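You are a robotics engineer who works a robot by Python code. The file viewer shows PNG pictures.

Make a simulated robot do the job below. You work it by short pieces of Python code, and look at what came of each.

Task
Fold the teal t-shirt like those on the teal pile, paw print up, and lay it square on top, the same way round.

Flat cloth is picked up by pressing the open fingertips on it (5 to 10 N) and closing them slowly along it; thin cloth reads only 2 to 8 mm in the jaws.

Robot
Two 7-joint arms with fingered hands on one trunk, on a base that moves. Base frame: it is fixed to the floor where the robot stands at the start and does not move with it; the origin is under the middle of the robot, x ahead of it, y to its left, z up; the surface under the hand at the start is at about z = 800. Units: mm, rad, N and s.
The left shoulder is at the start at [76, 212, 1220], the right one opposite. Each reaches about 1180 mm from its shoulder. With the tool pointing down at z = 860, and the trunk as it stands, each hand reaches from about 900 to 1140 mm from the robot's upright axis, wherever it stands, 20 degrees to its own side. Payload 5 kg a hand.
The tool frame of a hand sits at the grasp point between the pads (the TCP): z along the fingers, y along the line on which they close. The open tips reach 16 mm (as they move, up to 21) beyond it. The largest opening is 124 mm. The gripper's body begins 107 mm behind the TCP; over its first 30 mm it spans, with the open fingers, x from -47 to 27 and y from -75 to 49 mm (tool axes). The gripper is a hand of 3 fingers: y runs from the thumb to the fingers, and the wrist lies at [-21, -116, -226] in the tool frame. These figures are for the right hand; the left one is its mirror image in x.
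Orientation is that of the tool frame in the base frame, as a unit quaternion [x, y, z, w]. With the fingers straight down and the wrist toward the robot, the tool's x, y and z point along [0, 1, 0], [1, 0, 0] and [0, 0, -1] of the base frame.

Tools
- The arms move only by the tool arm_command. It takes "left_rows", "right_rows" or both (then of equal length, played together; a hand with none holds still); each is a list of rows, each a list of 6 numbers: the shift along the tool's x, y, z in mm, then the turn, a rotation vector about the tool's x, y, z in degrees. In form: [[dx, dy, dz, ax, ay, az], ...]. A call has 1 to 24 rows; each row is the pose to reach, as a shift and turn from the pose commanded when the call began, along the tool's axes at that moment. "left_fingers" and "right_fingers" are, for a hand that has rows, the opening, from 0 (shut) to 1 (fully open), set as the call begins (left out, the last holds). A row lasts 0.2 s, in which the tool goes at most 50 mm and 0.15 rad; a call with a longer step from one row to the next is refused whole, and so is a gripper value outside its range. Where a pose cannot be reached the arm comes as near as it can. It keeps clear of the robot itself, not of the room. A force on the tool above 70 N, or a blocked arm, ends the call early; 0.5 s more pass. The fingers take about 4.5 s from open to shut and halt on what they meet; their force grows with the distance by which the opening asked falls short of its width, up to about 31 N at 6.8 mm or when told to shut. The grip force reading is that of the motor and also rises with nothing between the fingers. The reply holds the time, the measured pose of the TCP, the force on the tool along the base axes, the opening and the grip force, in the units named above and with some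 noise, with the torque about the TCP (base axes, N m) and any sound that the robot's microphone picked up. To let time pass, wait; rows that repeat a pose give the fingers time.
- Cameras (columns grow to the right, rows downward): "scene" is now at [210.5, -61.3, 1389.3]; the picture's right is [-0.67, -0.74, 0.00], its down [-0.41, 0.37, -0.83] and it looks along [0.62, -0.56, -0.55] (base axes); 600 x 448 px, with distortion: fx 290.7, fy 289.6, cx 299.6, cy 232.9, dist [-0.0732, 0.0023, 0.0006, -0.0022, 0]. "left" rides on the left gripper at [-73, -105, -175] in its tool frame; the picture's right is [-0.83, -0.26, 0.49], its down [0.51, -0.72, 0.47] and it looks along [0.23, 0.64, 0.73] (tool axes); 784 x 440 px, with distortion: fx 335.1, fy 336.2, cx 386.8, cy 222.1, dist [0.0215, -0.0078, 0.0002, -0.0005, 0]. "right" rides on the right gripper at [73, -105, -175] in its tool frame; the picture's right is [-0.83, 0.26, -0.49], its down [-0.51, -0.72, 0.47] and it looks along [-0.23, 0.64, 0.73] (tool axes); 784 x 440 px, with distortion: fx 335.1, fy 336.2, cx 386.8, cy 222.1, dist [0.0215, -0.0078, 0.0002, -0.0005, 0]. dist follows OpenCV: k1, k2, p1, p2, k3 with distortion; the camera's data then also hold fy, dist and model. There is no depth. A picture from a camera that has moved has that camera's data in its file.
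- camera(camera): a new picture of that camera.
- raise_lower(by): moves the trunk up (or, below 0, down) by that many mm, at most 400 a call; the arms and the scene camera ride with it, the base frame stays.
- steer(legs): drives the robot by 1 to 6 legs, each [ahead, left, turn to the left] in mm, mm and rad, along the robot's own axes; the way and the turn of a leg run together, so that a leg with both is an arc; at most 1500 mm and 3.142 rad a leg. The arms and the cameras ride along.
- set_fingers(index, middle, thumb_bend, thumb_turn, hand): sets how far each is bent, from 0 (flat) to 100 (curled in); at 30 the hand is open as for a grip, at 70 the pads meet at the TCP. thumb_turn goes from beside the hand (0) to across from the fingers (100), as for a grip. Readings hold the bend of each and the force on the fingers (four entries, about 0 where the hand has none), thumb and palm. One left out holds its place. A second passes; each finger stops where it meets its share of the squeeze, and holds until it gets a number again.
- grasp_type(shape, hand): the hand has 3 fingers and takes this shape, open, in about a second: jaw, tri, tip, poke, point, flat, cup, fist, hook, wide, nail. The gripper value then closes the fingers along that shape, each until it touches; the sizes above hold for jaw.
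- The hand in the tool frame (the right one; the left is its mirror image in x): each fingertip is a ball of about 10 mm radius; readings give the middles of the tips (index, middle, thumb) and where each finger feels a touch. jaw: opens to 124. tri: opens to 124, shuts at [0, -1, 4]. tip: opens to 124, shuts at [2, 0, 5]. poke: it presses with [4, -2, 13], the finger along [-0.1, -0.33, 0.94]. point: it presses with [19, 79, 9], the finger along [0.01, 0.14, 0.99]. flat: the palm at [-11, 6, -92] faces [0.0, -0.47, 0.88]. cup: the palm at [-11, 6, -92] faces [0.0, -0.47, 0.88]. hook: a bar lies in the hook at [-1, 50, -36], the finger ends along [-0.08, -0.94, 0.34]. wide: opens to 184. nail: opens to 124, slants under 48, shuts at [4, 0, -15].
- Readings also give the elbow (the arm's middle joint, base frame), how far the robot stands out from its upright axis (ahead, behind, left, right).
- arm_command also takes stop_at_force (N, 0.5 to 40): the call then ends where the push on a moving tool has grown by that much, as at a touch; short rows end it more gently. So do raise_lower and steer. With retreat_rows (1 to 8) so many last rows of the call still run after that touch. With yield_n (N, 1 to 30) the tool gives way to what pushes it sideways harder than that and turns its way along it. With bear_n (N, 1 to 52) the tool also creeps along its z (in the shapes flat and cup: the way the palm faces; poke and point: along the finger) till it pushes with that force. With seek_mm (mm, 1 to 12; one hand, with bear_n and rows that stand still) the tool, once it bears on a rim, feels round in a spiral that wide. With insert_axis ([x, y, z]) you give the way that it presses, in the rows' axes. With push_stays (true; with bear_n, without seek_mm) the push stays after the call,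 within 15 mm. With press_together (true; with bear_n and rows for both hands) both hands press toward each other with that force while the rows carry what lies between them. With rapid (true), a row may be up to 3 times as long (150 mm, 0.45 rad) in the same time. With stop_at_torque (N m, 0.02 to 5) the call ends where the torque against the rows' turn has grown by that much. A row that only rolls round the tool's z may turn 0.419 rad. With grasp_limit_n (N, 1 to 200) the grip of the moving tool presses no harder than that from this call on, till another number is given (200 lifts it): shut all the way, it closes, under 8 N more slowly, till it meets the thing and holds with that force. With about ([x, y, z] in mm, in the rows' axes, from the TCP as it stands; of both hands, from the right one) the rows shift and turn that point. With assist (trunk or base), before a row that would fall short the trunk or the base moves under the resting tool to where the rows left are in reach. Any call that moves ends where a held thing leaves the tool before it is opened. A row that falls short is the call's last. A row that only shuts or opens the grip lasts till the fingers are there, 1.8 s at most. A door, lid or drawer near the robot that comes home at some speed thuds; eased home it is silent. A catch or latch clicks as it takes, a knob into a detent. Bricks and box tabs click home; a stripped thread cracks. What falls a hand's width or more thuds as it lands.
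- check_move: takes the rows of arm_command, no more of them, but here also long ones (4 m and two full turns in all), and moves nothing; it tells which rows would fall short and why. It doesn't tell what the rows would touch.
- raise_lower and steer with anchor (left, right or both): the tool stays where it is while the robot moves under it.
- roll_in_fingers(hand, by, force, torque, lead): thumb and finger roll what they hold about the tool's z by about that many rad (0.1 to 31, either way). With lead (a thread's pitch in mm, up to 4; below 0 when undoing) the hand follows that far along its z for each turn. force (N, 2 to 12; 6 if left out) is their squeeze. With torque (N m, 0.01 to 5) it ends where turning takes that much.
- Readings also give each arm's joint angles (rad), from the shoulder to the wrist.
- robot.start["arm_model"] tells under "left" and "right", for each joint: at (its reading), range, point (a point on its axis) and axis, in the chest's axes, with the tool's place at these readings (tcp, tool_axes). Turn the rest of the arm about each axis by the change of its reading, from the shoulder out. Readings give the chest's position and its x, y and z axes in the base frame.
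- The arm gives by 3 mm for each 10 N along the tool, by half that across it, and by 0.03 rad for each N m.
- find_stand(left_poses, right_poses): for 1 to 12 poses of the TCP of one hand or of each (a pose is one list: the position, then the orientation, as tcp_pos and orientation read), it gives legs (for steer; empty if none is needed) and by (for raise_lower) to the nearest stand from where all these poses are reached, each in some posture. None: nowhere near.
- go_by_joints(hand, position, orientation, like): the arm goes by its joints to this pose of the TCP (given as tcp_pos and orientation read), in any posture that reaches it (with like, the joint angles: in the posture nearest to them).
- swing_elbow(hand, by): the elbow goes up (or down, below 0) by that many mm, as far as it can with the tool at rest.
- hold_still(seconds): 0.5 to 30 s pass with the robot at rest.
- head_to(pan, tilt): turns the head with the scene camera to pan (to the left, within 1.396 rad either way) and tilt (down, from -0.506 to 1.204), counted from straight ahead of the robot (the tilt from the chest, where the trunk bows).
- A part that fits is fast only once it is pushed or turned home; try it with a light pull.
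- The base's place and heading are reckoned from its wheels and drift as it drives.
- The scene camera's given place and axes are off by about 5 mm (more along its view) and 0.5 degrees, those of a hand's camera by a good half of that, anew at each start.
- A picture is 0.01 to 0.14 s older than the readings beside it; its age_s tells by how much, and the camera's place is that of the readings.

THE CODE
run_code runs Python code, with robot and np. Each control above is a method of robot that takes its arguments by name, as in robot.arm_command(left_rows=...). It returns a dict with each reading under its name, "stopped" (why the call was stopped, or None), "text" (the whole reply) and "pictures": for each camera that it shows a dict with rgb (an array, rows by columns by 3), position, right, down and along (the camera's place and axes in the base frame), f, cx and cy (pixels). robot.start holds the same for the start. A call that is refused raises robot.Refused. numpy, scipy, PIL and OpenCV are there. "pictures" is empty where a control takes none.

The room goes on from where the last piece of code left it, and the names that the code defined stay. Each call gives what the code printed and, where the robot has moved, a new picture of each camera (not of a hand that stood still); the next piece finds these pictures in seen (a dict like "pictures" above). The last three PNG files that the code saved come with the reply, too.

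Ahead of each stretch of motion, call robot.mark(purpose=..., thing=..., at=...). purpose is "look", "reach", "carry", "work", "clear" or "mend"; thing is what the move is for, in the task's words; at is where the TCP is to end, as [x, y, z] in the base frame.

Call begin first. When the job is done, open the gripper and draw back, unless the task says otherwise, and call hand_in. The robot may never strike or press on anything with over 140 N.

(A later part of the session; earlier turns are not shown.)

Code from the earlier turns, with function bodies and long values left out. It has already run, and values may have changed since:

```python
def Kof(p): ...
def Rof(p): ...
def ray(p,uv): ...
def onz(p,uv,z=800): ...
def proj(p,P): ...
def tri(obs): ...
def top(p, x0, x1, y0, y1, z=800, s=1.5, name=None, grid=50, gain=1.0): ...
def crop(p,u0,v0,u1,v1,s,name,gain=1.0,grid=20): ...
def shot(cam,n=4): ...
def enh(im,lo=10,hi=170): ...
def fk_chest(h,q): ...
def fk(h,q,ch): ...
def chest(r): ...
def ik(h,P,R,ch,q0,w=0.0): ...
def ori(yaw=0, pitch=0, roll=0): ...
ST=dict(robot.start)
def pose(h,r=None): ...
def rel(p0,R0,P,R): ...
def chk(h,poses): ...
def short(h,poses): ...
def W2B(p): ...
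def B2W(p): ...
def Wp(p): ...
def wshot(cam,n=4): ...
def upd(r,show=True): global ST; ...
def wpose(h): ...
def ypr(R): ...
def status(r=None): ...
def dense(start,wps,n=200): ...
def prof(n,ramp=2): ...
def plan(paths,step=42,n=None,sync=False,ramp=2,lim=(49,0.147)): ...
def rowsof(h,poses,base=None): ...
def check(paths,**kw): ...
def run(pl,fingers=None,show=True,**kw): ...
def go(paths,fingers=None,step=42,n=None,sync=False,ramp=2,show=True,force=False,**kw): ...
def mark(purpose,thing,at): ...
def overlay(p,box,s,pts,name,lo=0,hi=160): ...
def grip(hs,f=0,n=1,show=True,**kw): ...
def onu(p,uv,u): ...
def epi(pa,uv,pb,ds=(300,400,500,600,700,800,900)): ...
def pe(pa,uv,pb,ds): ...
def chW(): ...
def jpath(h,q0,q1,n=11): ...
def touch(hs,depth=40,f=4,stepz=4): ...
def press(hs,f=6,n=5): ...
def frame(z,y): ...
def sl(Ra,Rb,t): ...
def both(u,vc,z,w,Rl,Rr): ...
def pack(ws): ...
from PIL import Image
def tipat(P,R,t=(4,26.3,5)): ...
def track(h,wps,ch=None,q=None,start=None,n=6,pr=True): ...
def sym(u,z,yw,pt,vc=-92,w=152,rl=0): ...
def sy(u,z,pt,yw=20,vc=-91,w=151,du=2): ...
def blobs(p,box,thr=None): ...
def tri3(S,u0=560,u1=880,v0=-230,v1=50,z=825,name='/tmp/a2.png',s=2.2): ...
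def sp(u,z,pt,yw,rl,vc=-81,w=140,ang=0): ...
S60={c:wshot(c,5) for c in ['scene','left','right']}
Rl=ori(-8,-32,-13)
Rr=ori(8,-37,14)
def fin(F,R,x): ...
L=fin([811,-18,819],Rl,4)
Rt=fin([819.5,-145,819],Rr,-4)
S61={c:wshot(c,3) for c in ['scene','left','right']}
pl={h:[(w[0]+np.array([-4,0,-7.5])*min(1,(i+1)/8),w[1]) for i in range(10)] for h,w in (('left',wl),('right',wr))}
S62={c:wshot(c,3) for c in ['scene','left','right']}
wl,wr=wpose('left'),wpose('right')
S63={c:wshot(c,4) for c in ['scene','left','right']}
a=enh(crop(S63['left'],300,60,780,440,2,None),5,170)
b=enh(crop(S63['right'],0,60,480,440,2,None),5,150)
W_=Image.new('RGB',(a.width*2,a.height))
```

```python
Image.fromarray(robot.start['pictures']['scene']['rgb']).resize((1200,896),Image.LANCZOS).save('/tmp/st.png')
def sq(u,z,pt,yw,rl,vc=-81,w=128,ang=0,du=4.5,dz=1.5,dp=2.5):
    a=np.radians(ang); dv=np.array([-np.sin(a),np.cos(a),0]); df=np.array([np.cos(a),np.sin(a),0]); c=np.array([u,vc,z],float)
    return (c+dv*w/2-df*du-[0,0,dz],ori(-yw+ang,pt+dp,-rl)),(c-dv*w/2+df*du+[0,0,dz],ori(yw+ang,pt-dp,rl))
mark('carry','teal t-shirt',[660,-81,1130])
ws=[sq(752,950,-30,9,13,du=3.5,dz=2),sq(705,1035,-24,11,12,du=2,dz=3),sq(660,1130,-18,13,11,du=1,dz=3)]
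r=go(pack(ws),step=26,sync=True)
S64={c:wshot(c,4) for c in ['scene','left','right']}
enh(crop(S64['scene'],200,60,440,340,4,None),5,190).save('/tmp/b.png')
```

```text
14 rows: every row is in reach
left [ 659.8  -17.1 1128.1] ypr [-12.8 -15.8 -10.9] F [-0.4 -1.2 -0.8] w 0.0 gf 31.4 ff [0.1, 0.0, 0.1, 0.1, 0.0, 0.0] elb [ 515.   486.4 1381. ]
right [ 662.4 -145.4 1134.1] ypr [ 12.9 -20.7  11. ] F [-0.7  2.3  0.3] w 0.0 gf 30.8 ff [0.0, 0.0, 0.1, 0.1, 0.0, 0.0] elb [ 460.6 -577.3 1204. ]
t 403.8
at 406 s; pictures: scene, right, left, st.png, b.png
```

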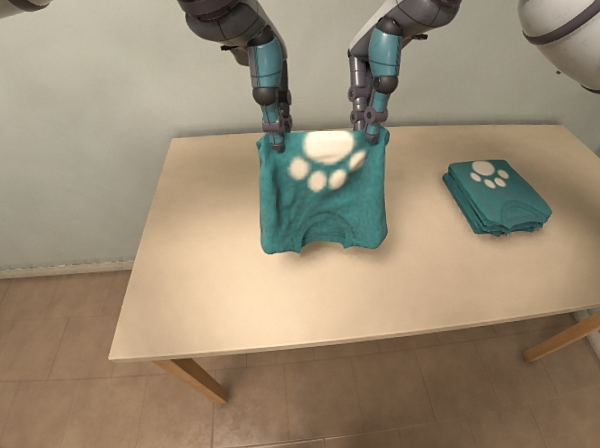

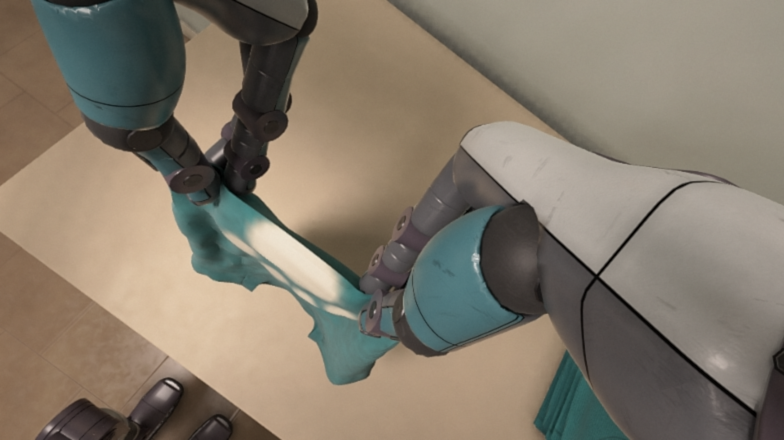

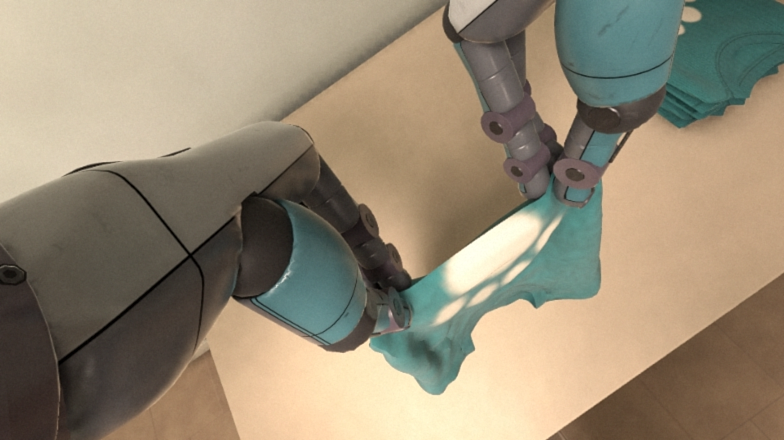

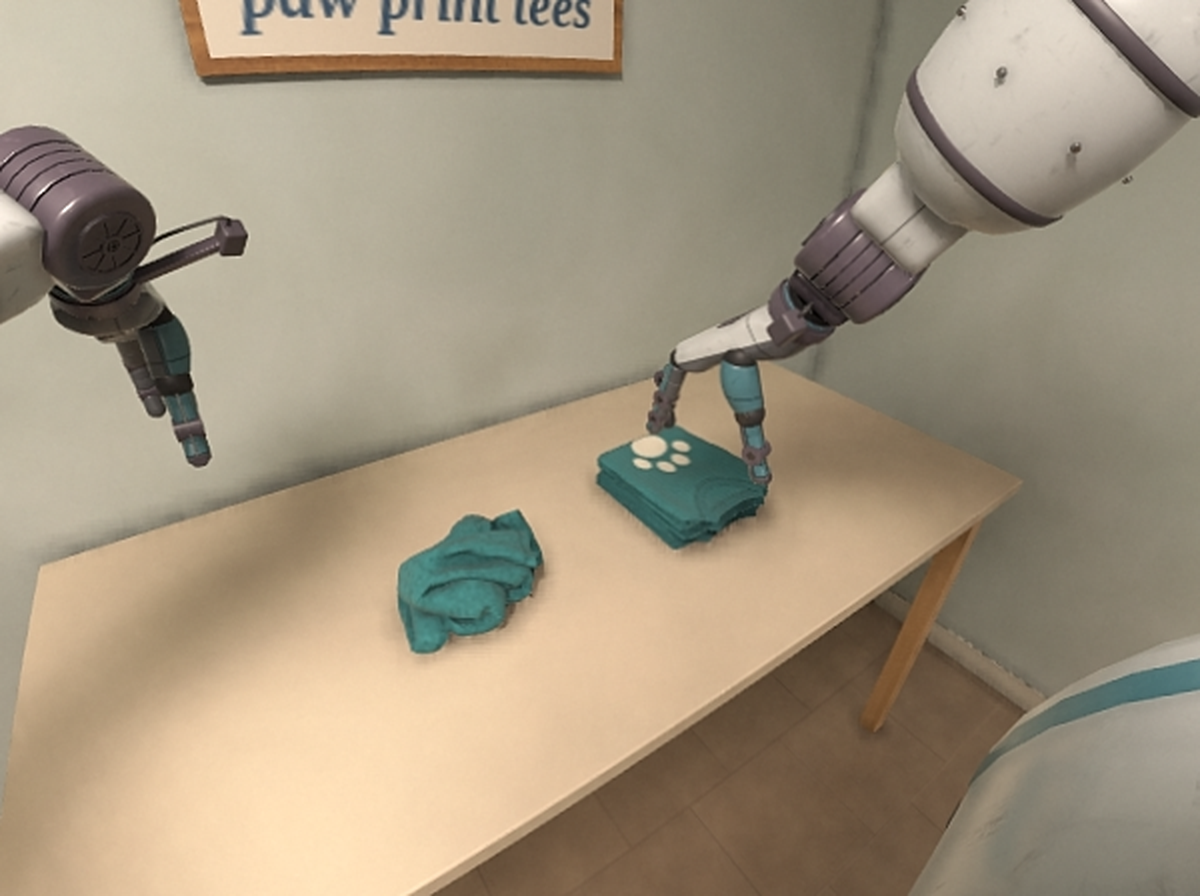

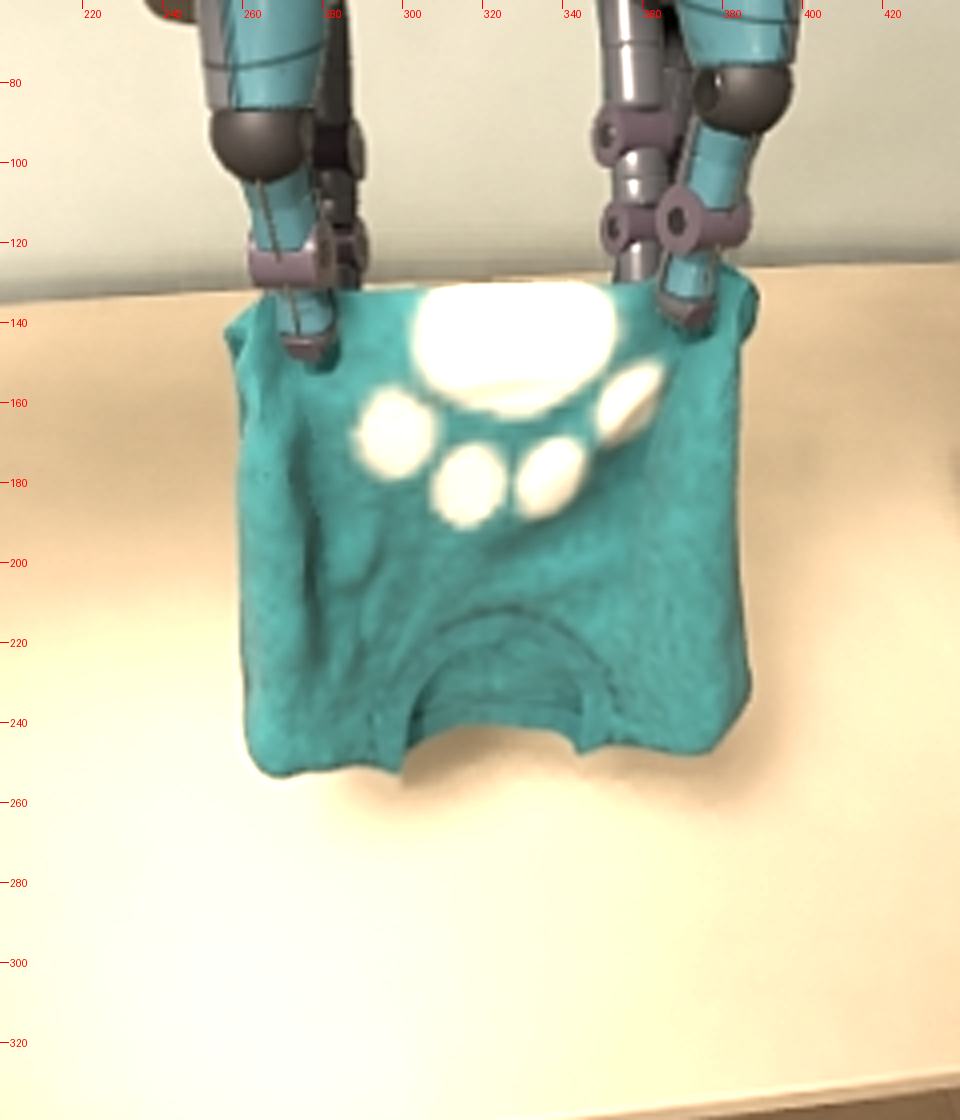

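```python
p0=Wp(robot.start['pictures']['scene'])
for uv in [(440,304),(460,318),(510,355),(436,301)]: print('skirting foot',onz(p0,uv,0))
print('table corners',onz(p0,(511,242),802),onz(p0,(386,182),802),'leg foot',onz(p0,(436,366),0))
crop(p0,400,260,560,400,6,'/tmp/st.png')
sc,l,rr=S64['scene'],S64['left'],S64['right']
print('collar L',tri([(sc,(299.5,253)),(l,(474,349)),(rr,(252,291))]))
print('collar R',tri([(sc,(344.5,248)),(l,(535,308)),(rr,(308,335))]))
print('shoulder L',tri([(sc,(268,253.5)),(l,(437,394)),(rr,(196,270))]))
print('shoulder R',tri([(sc,(377,247.5)),(l,(597,295)),(rr,(334,384))]))
print(ST['stands out'], B2W(np.r_[ST['robot x, y, heading'][:2],0]))
a=enh(crop(l,340,160,640,420,3,None),5,190); b=enh(crop(rr,140,160,440,420,3,None),5,170)
W_=Image.new('RGB',(a.width*2,a.height)); W_.paste(a,(0,0)); W_.paste(b,(a.width,0)); W_.save('/tmp/a.png')
```

```text
skirting foot [  758.6 -1486.5     0. ]
skirting foot [  615.6 -1488.4     0. ]
skirting foot [  296.4 -1481.3     0. ]
skirting foot [  789.8 -1487.7     0. ]
table corners [  468.1 -1132.4   802. ] [ 1090.7 -1146.9   802. ] leg foot [  508.1 -1088.2    -0. ]
collar L (array([605.8, -39. , 907.5]), [1.853633558900572, 3.189642352470595, 2.2597842387867857])
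collar R (array([ 603.1, -123.3,  915. ]), [1.636088805053328, 2.9485840340471916, 2.5923059846206473])
shoulder L (array([591.3,  18.9, 935.3]), [1.1130257663870409, 1.917011669948336, 1.6117864595761837])
shoulder R (array([ 579.9, -175.5,  941.3]), [2.817108021002132, 3.5152539221835846, 3.505883420749319])
[670.0, 270.0, 560.0, 670.0] [74.1  1.6  0. ]
at 406 s; pictures: st.png, a.png
```

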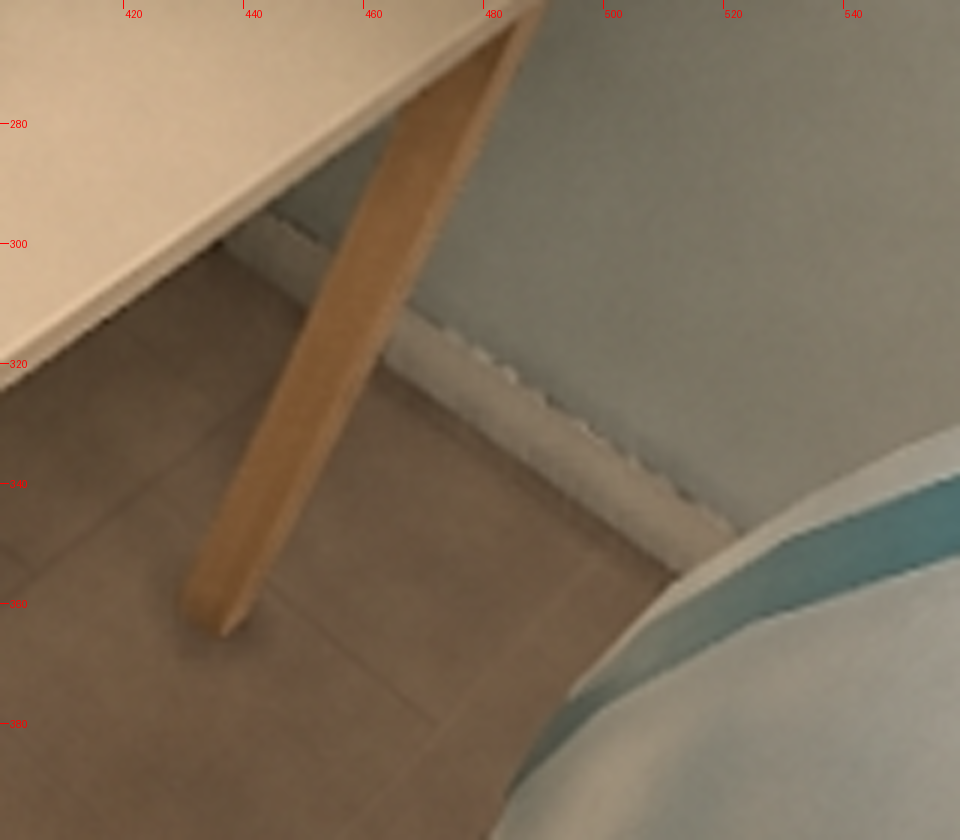

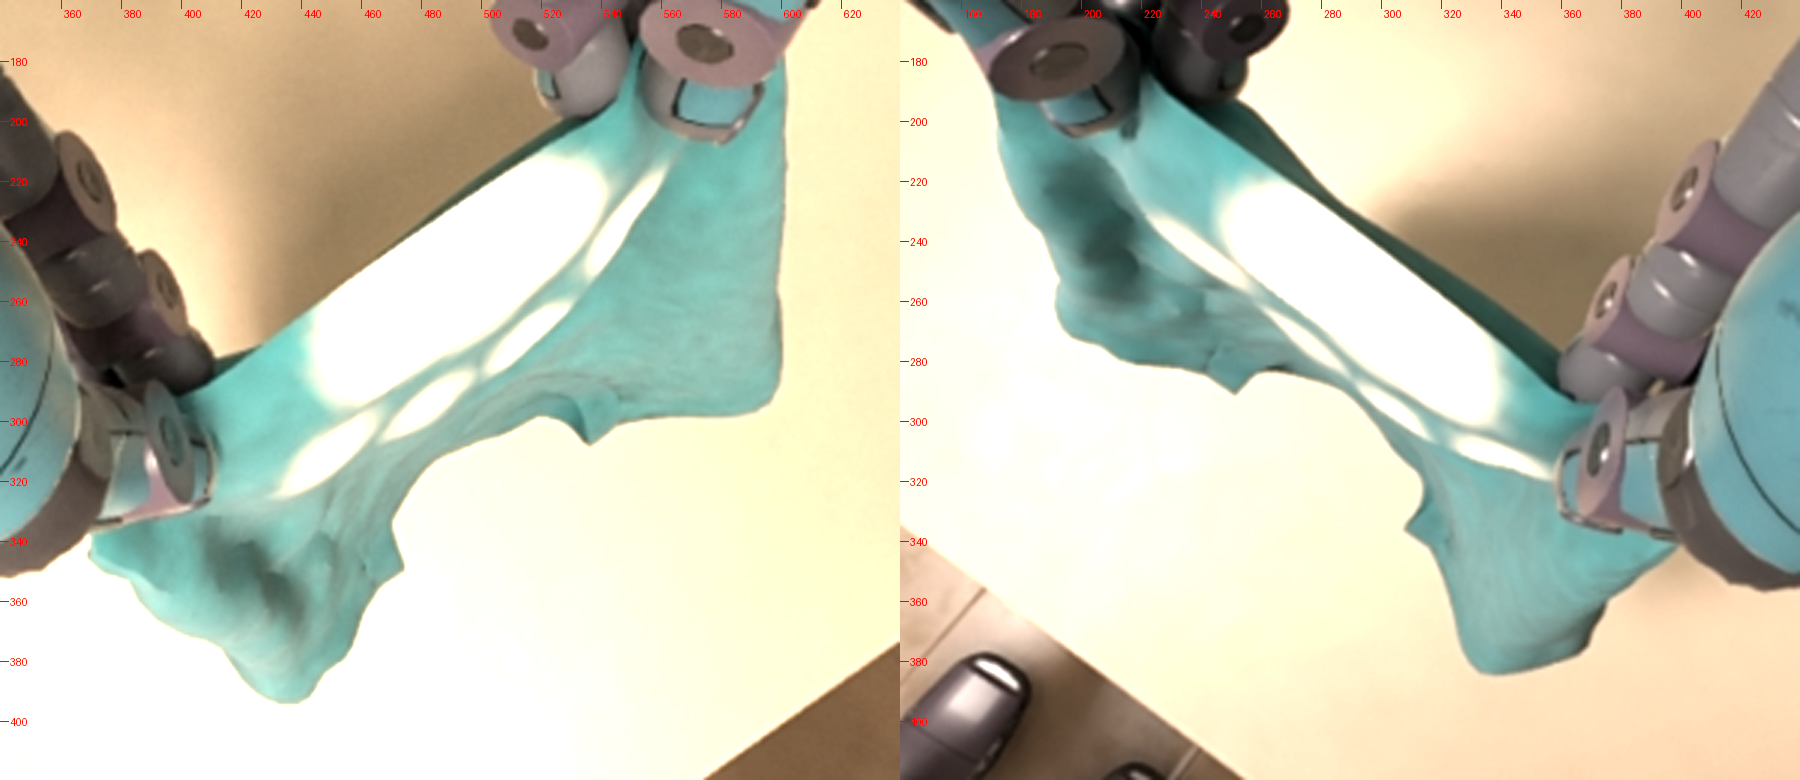

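```python
mark('carry','teal t-shirt',[660,-588,1130])
r=upd(robot.steer(legs=[[4,-505,0]]))
print(ST['robot x, y, heading'],B2W(np.r_[ST['robot x, y, heading'][:2],0]))
S65={c:wshot(c,5) for c in ['scene','left','right']}
tri3(S65,u0=600,u1=960,v0=-740,v1=-440,z=864,s=2.1)
```

```text
left [ 661.5 -523.2 1127.5] ypr [-12.8 -16.  -10.8] F [-0.3 -1.  -0.6] w 0.0 gf 31.3 ff [0.1, 0.0, 0.0, 0.0, 0.0, 0.0] elb [ 516.6  -19.2 1380.9]
right [ 664.  -651.7 1133.1] ypr [ 13.  -20.8  11. ] F [-0.8  2.3 -0.1] w 0.0 gf 31.4 ff [0.0, 0.0, 0.0, 0.0, 0.0, 0.0] elb [  462.  -1082.9  1204. ]
t 410.9
[11.6, -509.2, -0.142] [  81.5 -502.8    0. ]
at 413 s; pictures: scene, right, left, a2.png
```

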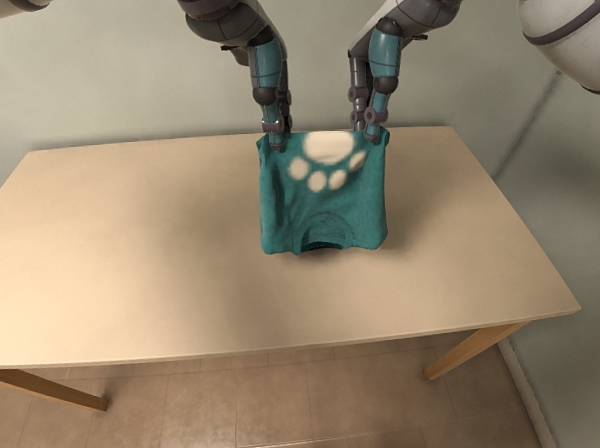

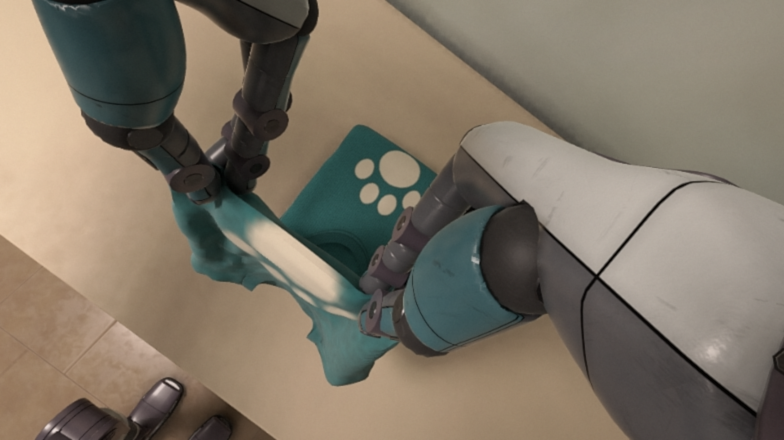

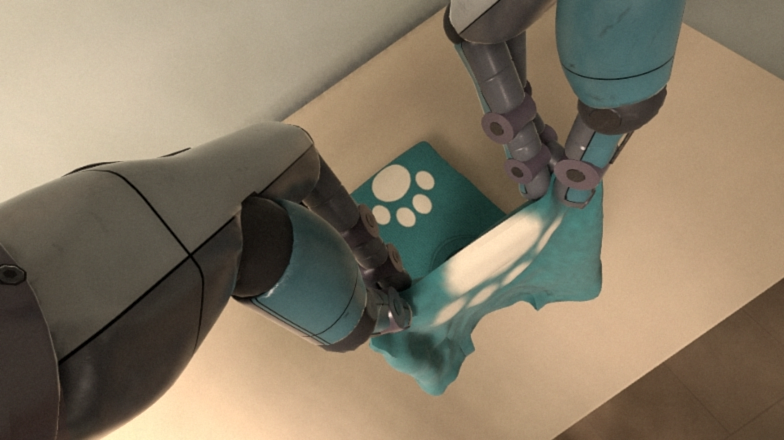

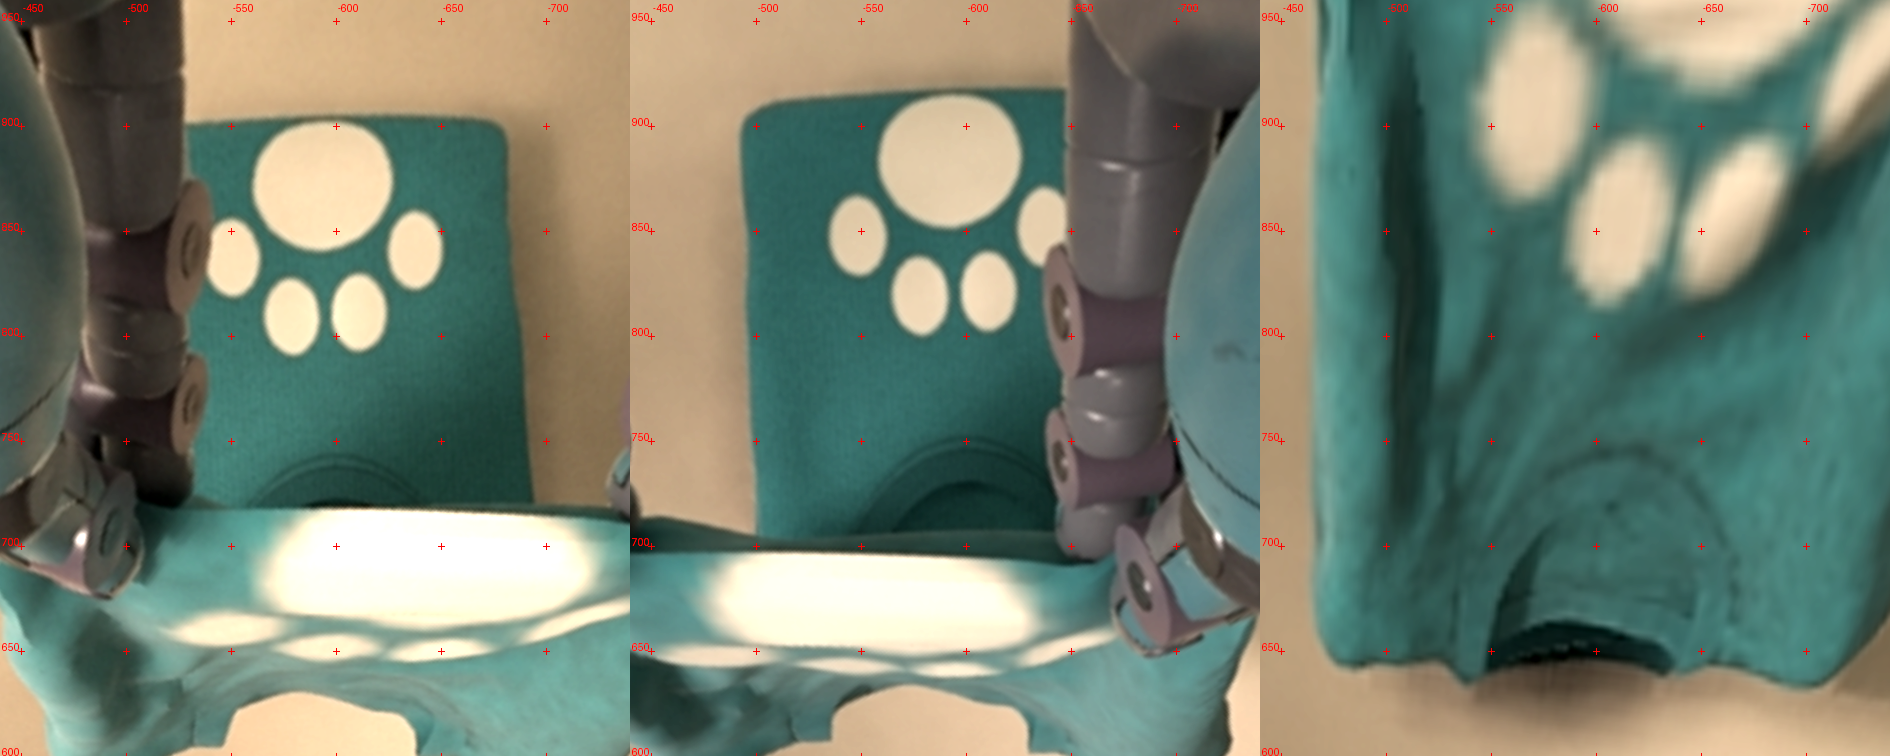

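```python
mark('carry','teal t-shirt',[890,-588,902])
ws=[sq(700,1116,-19,13,11,vc=-597,ang=2.2,du=1.5,dz=2.5),sq(738,1074,-22,12,11.5,vc=-598,ang=2.2,du=2,dz=2)]
r=go(pack(ws),step=18,sync=True)
S66={c:wshot(c,5) for c in ['scene','left','right']}
tri3(S66,u0=600,u1=960,v0=-740,v1=-440,z=866,s=2.1)
enh(crop(S66['scene'],220,90,420,290,5,None),5,170).save('/tmp/b.png')
```

```text
8 rows: every row is in reach
left [ 734.2 -533.3 1072.3] ypr [-10.  -19.6 -11.7] F [-0.3 -0.2 -0.2] w 0.0 gf 31.2 ff [0.1, 0.1, 0.0, 0.0, 0.0, 0.0] elb [ 551.   -48.6 1346.1]
right [ 743.  -660.5 1076.2] ypr [ 14.3 -24.6  11.5] F [-0.8  2.1  0.2] w 0.0 gf 31.2 ff [0.0, 0.0, 0.0, 0.0, 0.1, 0.0] elb [  487.9 -1058.   1175. ]
t 415.5
at 416 s; pictures: scene, right, left, a2.png, b.png
```

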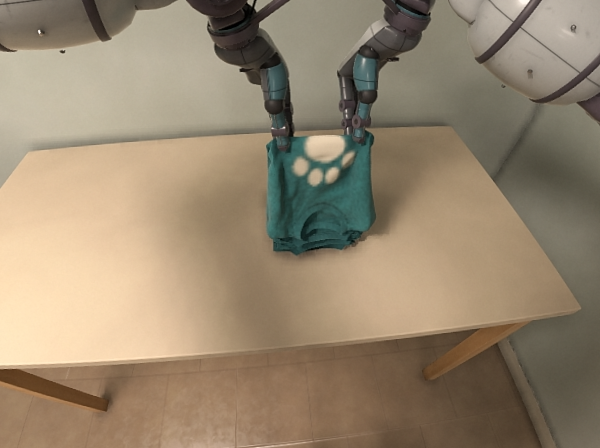

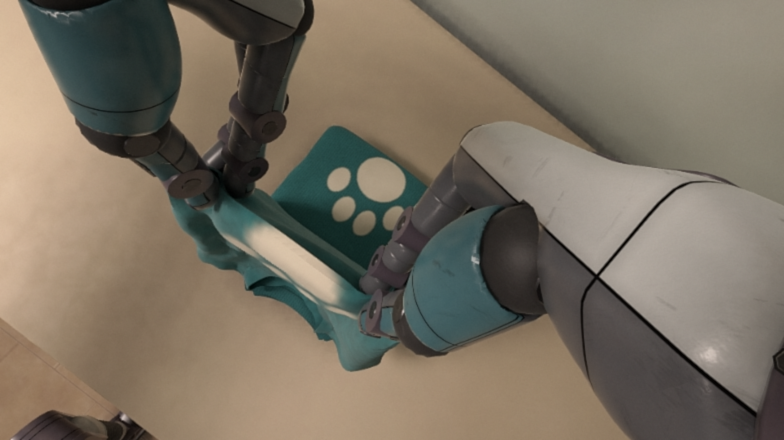

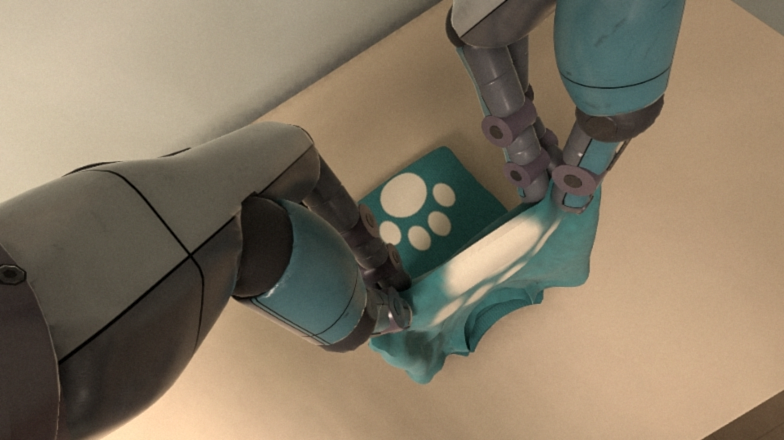

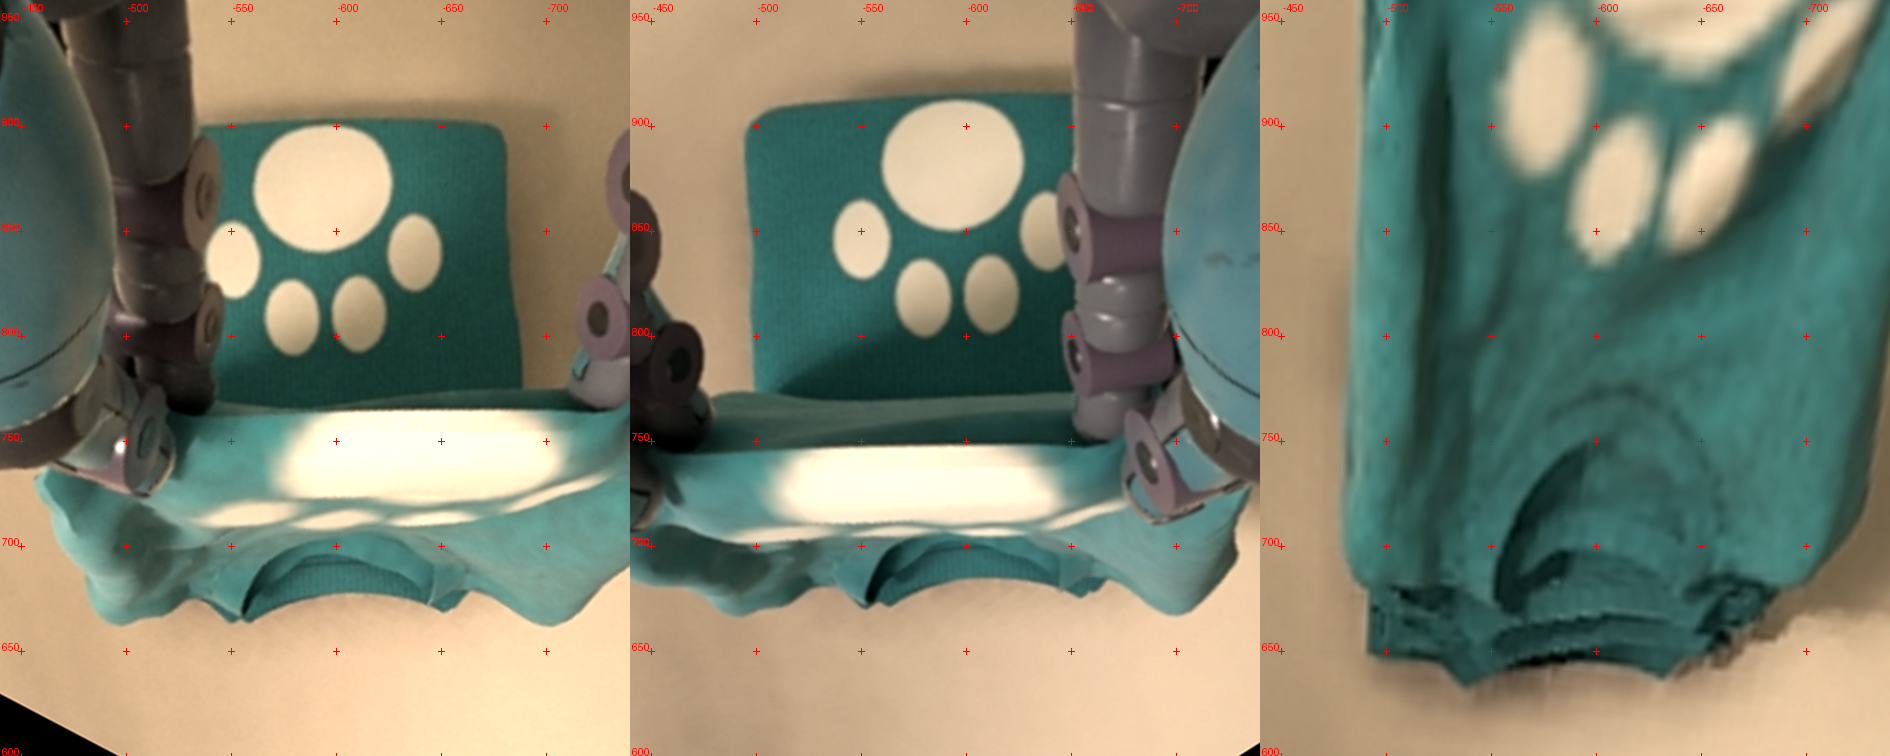

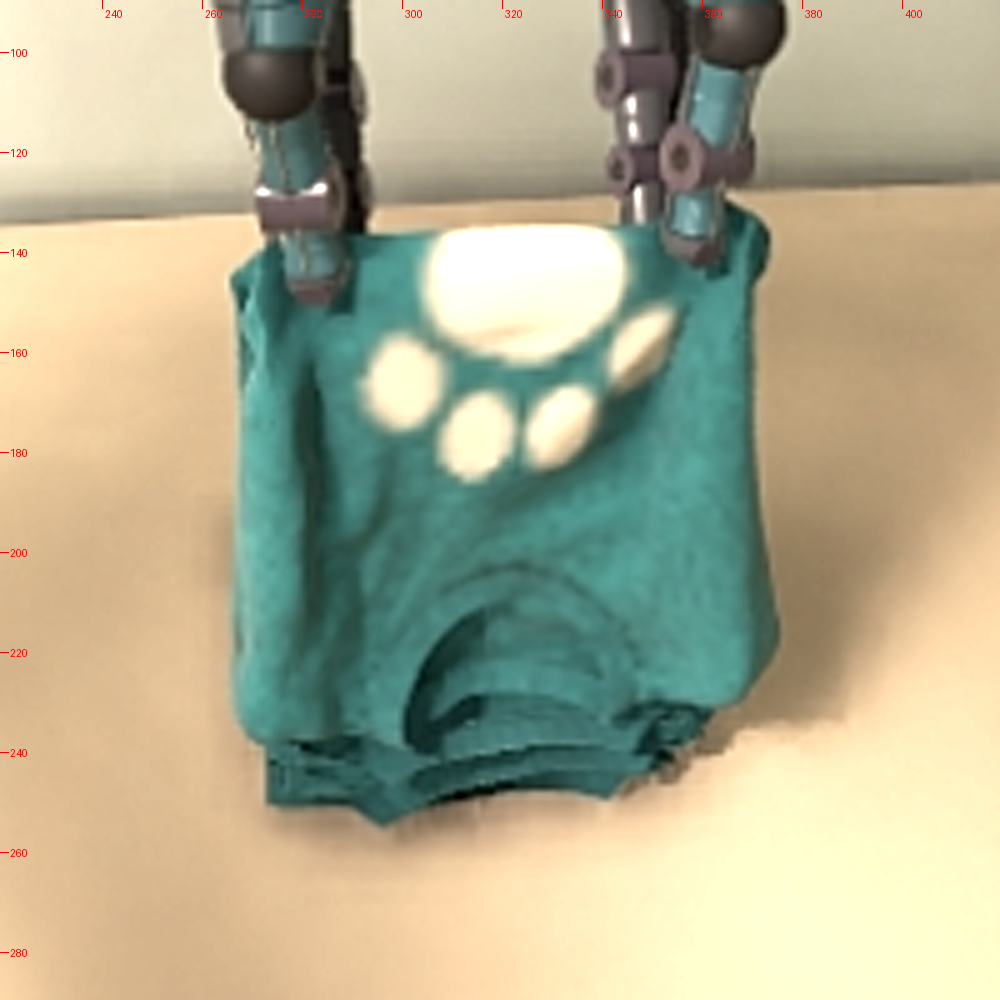

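```python
ws=[sq(795,1020,-26,11,12,vc=-594.5,ang=2.2,du=3,dz=2),sq(850,960,-31,9,13,vc=-591,ang=2.2,du=4,dz=1.5)]
r=go(pack(ws),step=18,sync=True)
S67={c:wshot(c,5) for c in ['scene','left','right']}
tri3(S67,u0=600,u1=960,v0=-740,v1=-440,z=875,s=2.1)
enh(crop(S67['scene'],220,90,420,290,5,None),5,170).save('/tmp/b.png')
```

```text
11 rows: every row is in reach
left [ 843.6 -527.   958.6] ypr [ -6.5 -28.5 -12.7] F [-0.1 -0.5 -0.4] w 0.0 gf 30.9 ff [0.0, 0.1, 0.0, 0.0, 0.0, 0.0] elb [ 594.8 -103.  1272.9]
right [ 856.7 -655.5  961.2] ypr [ 11.  -33.6  13.2] F [-1.4  1.8  0.4] w 0.0 gf 31.2 ff [0.1, 0.0, 0.0, 0.0, 0.0, 0.0] elb [ 543.5 -985.6 1137.1]
t 418.7
at 419 s; pictures: scene, right, left, a2.png, b.png
```

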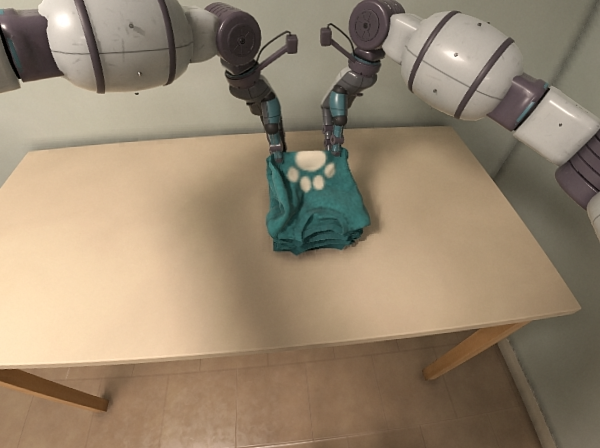

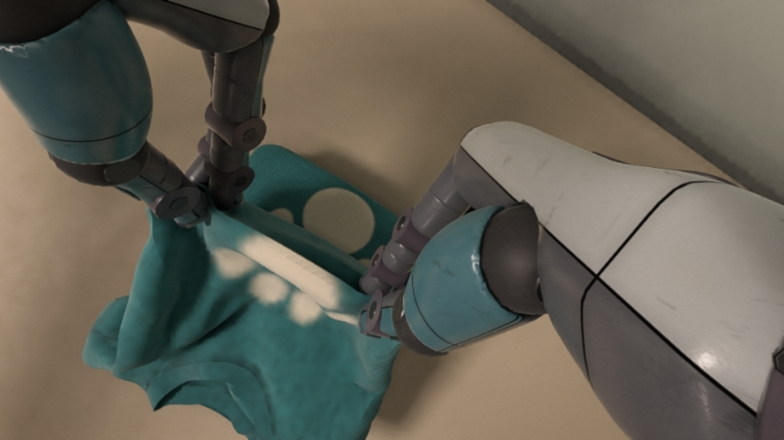

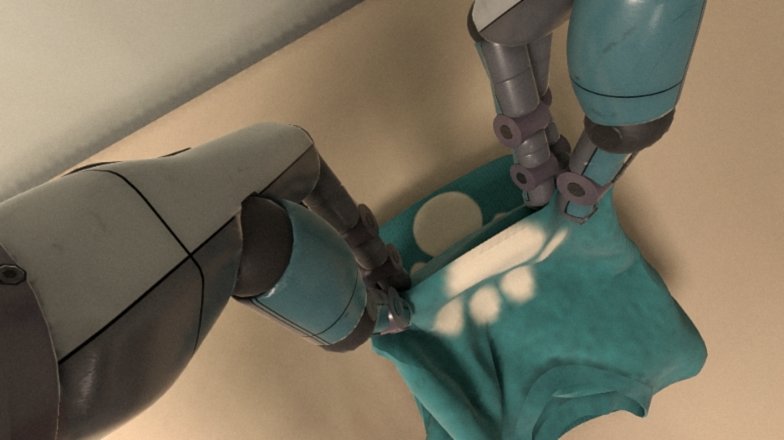

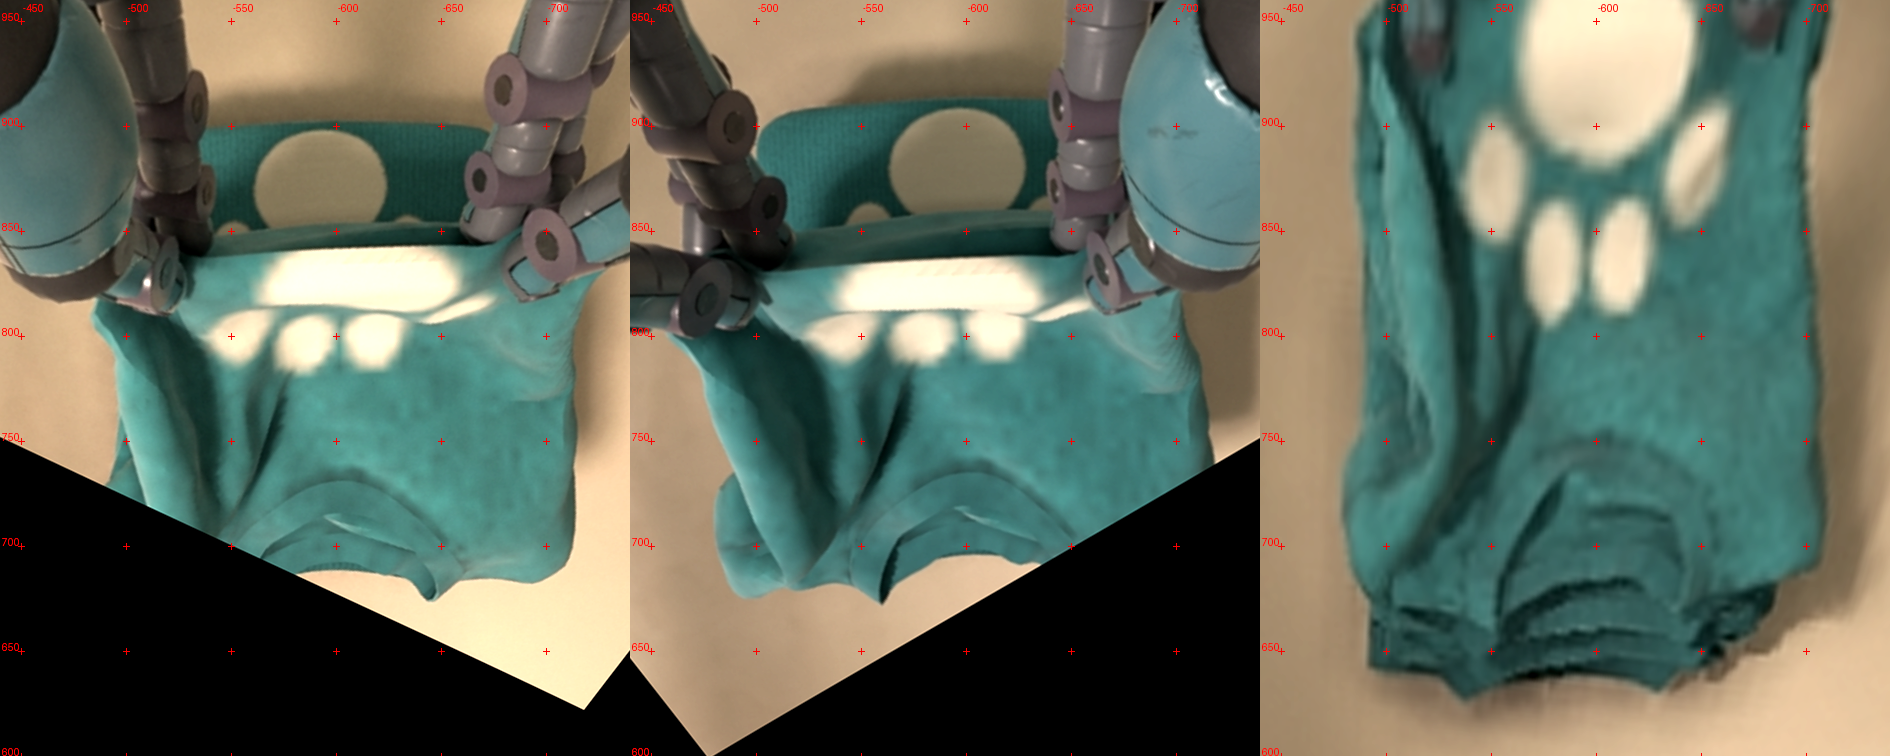

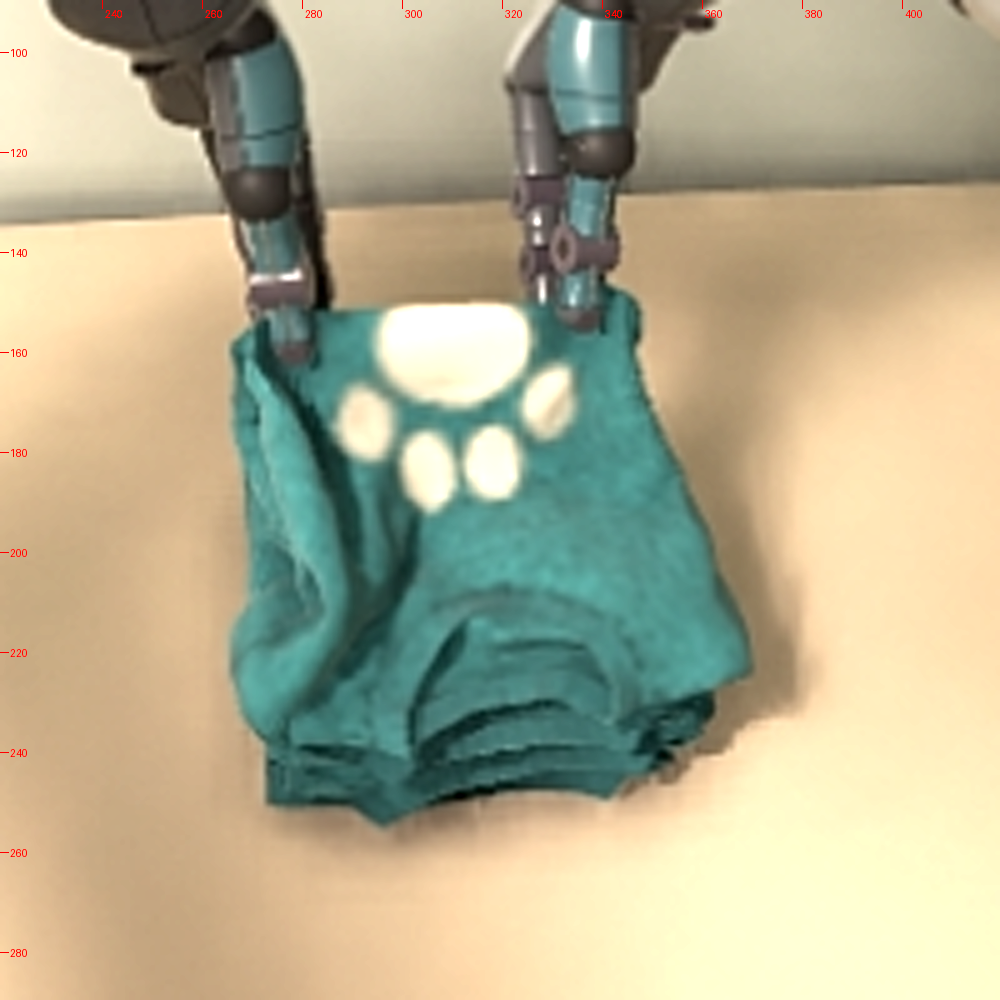

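```python
ws=[sq(880,928,-33,8,13.3,vc=-589,ang=2.2),sq(897,908,-34.3,7.7,13.3,vc=-588,ang=2.2)]
r=go(pack(ws),step=12,sync=True)
S68={c:wshot(c,5) for c in ['scene','left','right']}
tri3(S68,u0=600,u1=960,v0=-740,v1=-440,z=885,s=2.1)
enh(crop(S68['scene'],230,120,400,280,6,None),5,170).save('/tmp/b.png')
```

```text
8 rows: every row is in reach
left [ 889.9 -525.   906.4] ypr [ -5.8 -31.3 -13.4] F [-0.3 -0.5 -0.7] w 0.0 gf 30.9 ff [0.0, 0.1, 0.0, 0.1, 0.1, 0.0] elb [ 611.8 -137.2 1234. ]
right [ 903.  -651.8  910. ] ypr [  9.9 -36.4  12.9] F [-2.1  1.7  0.4] w 0.0 gf 31.7 ff [0.0, 0.0, 0.1, 0.0, 0.0, 0.0] elb [ 568.5 -939.9 1119. ]
t 420.8
at 422 s; pictures: scene, right, left, a2.png, b.png
```

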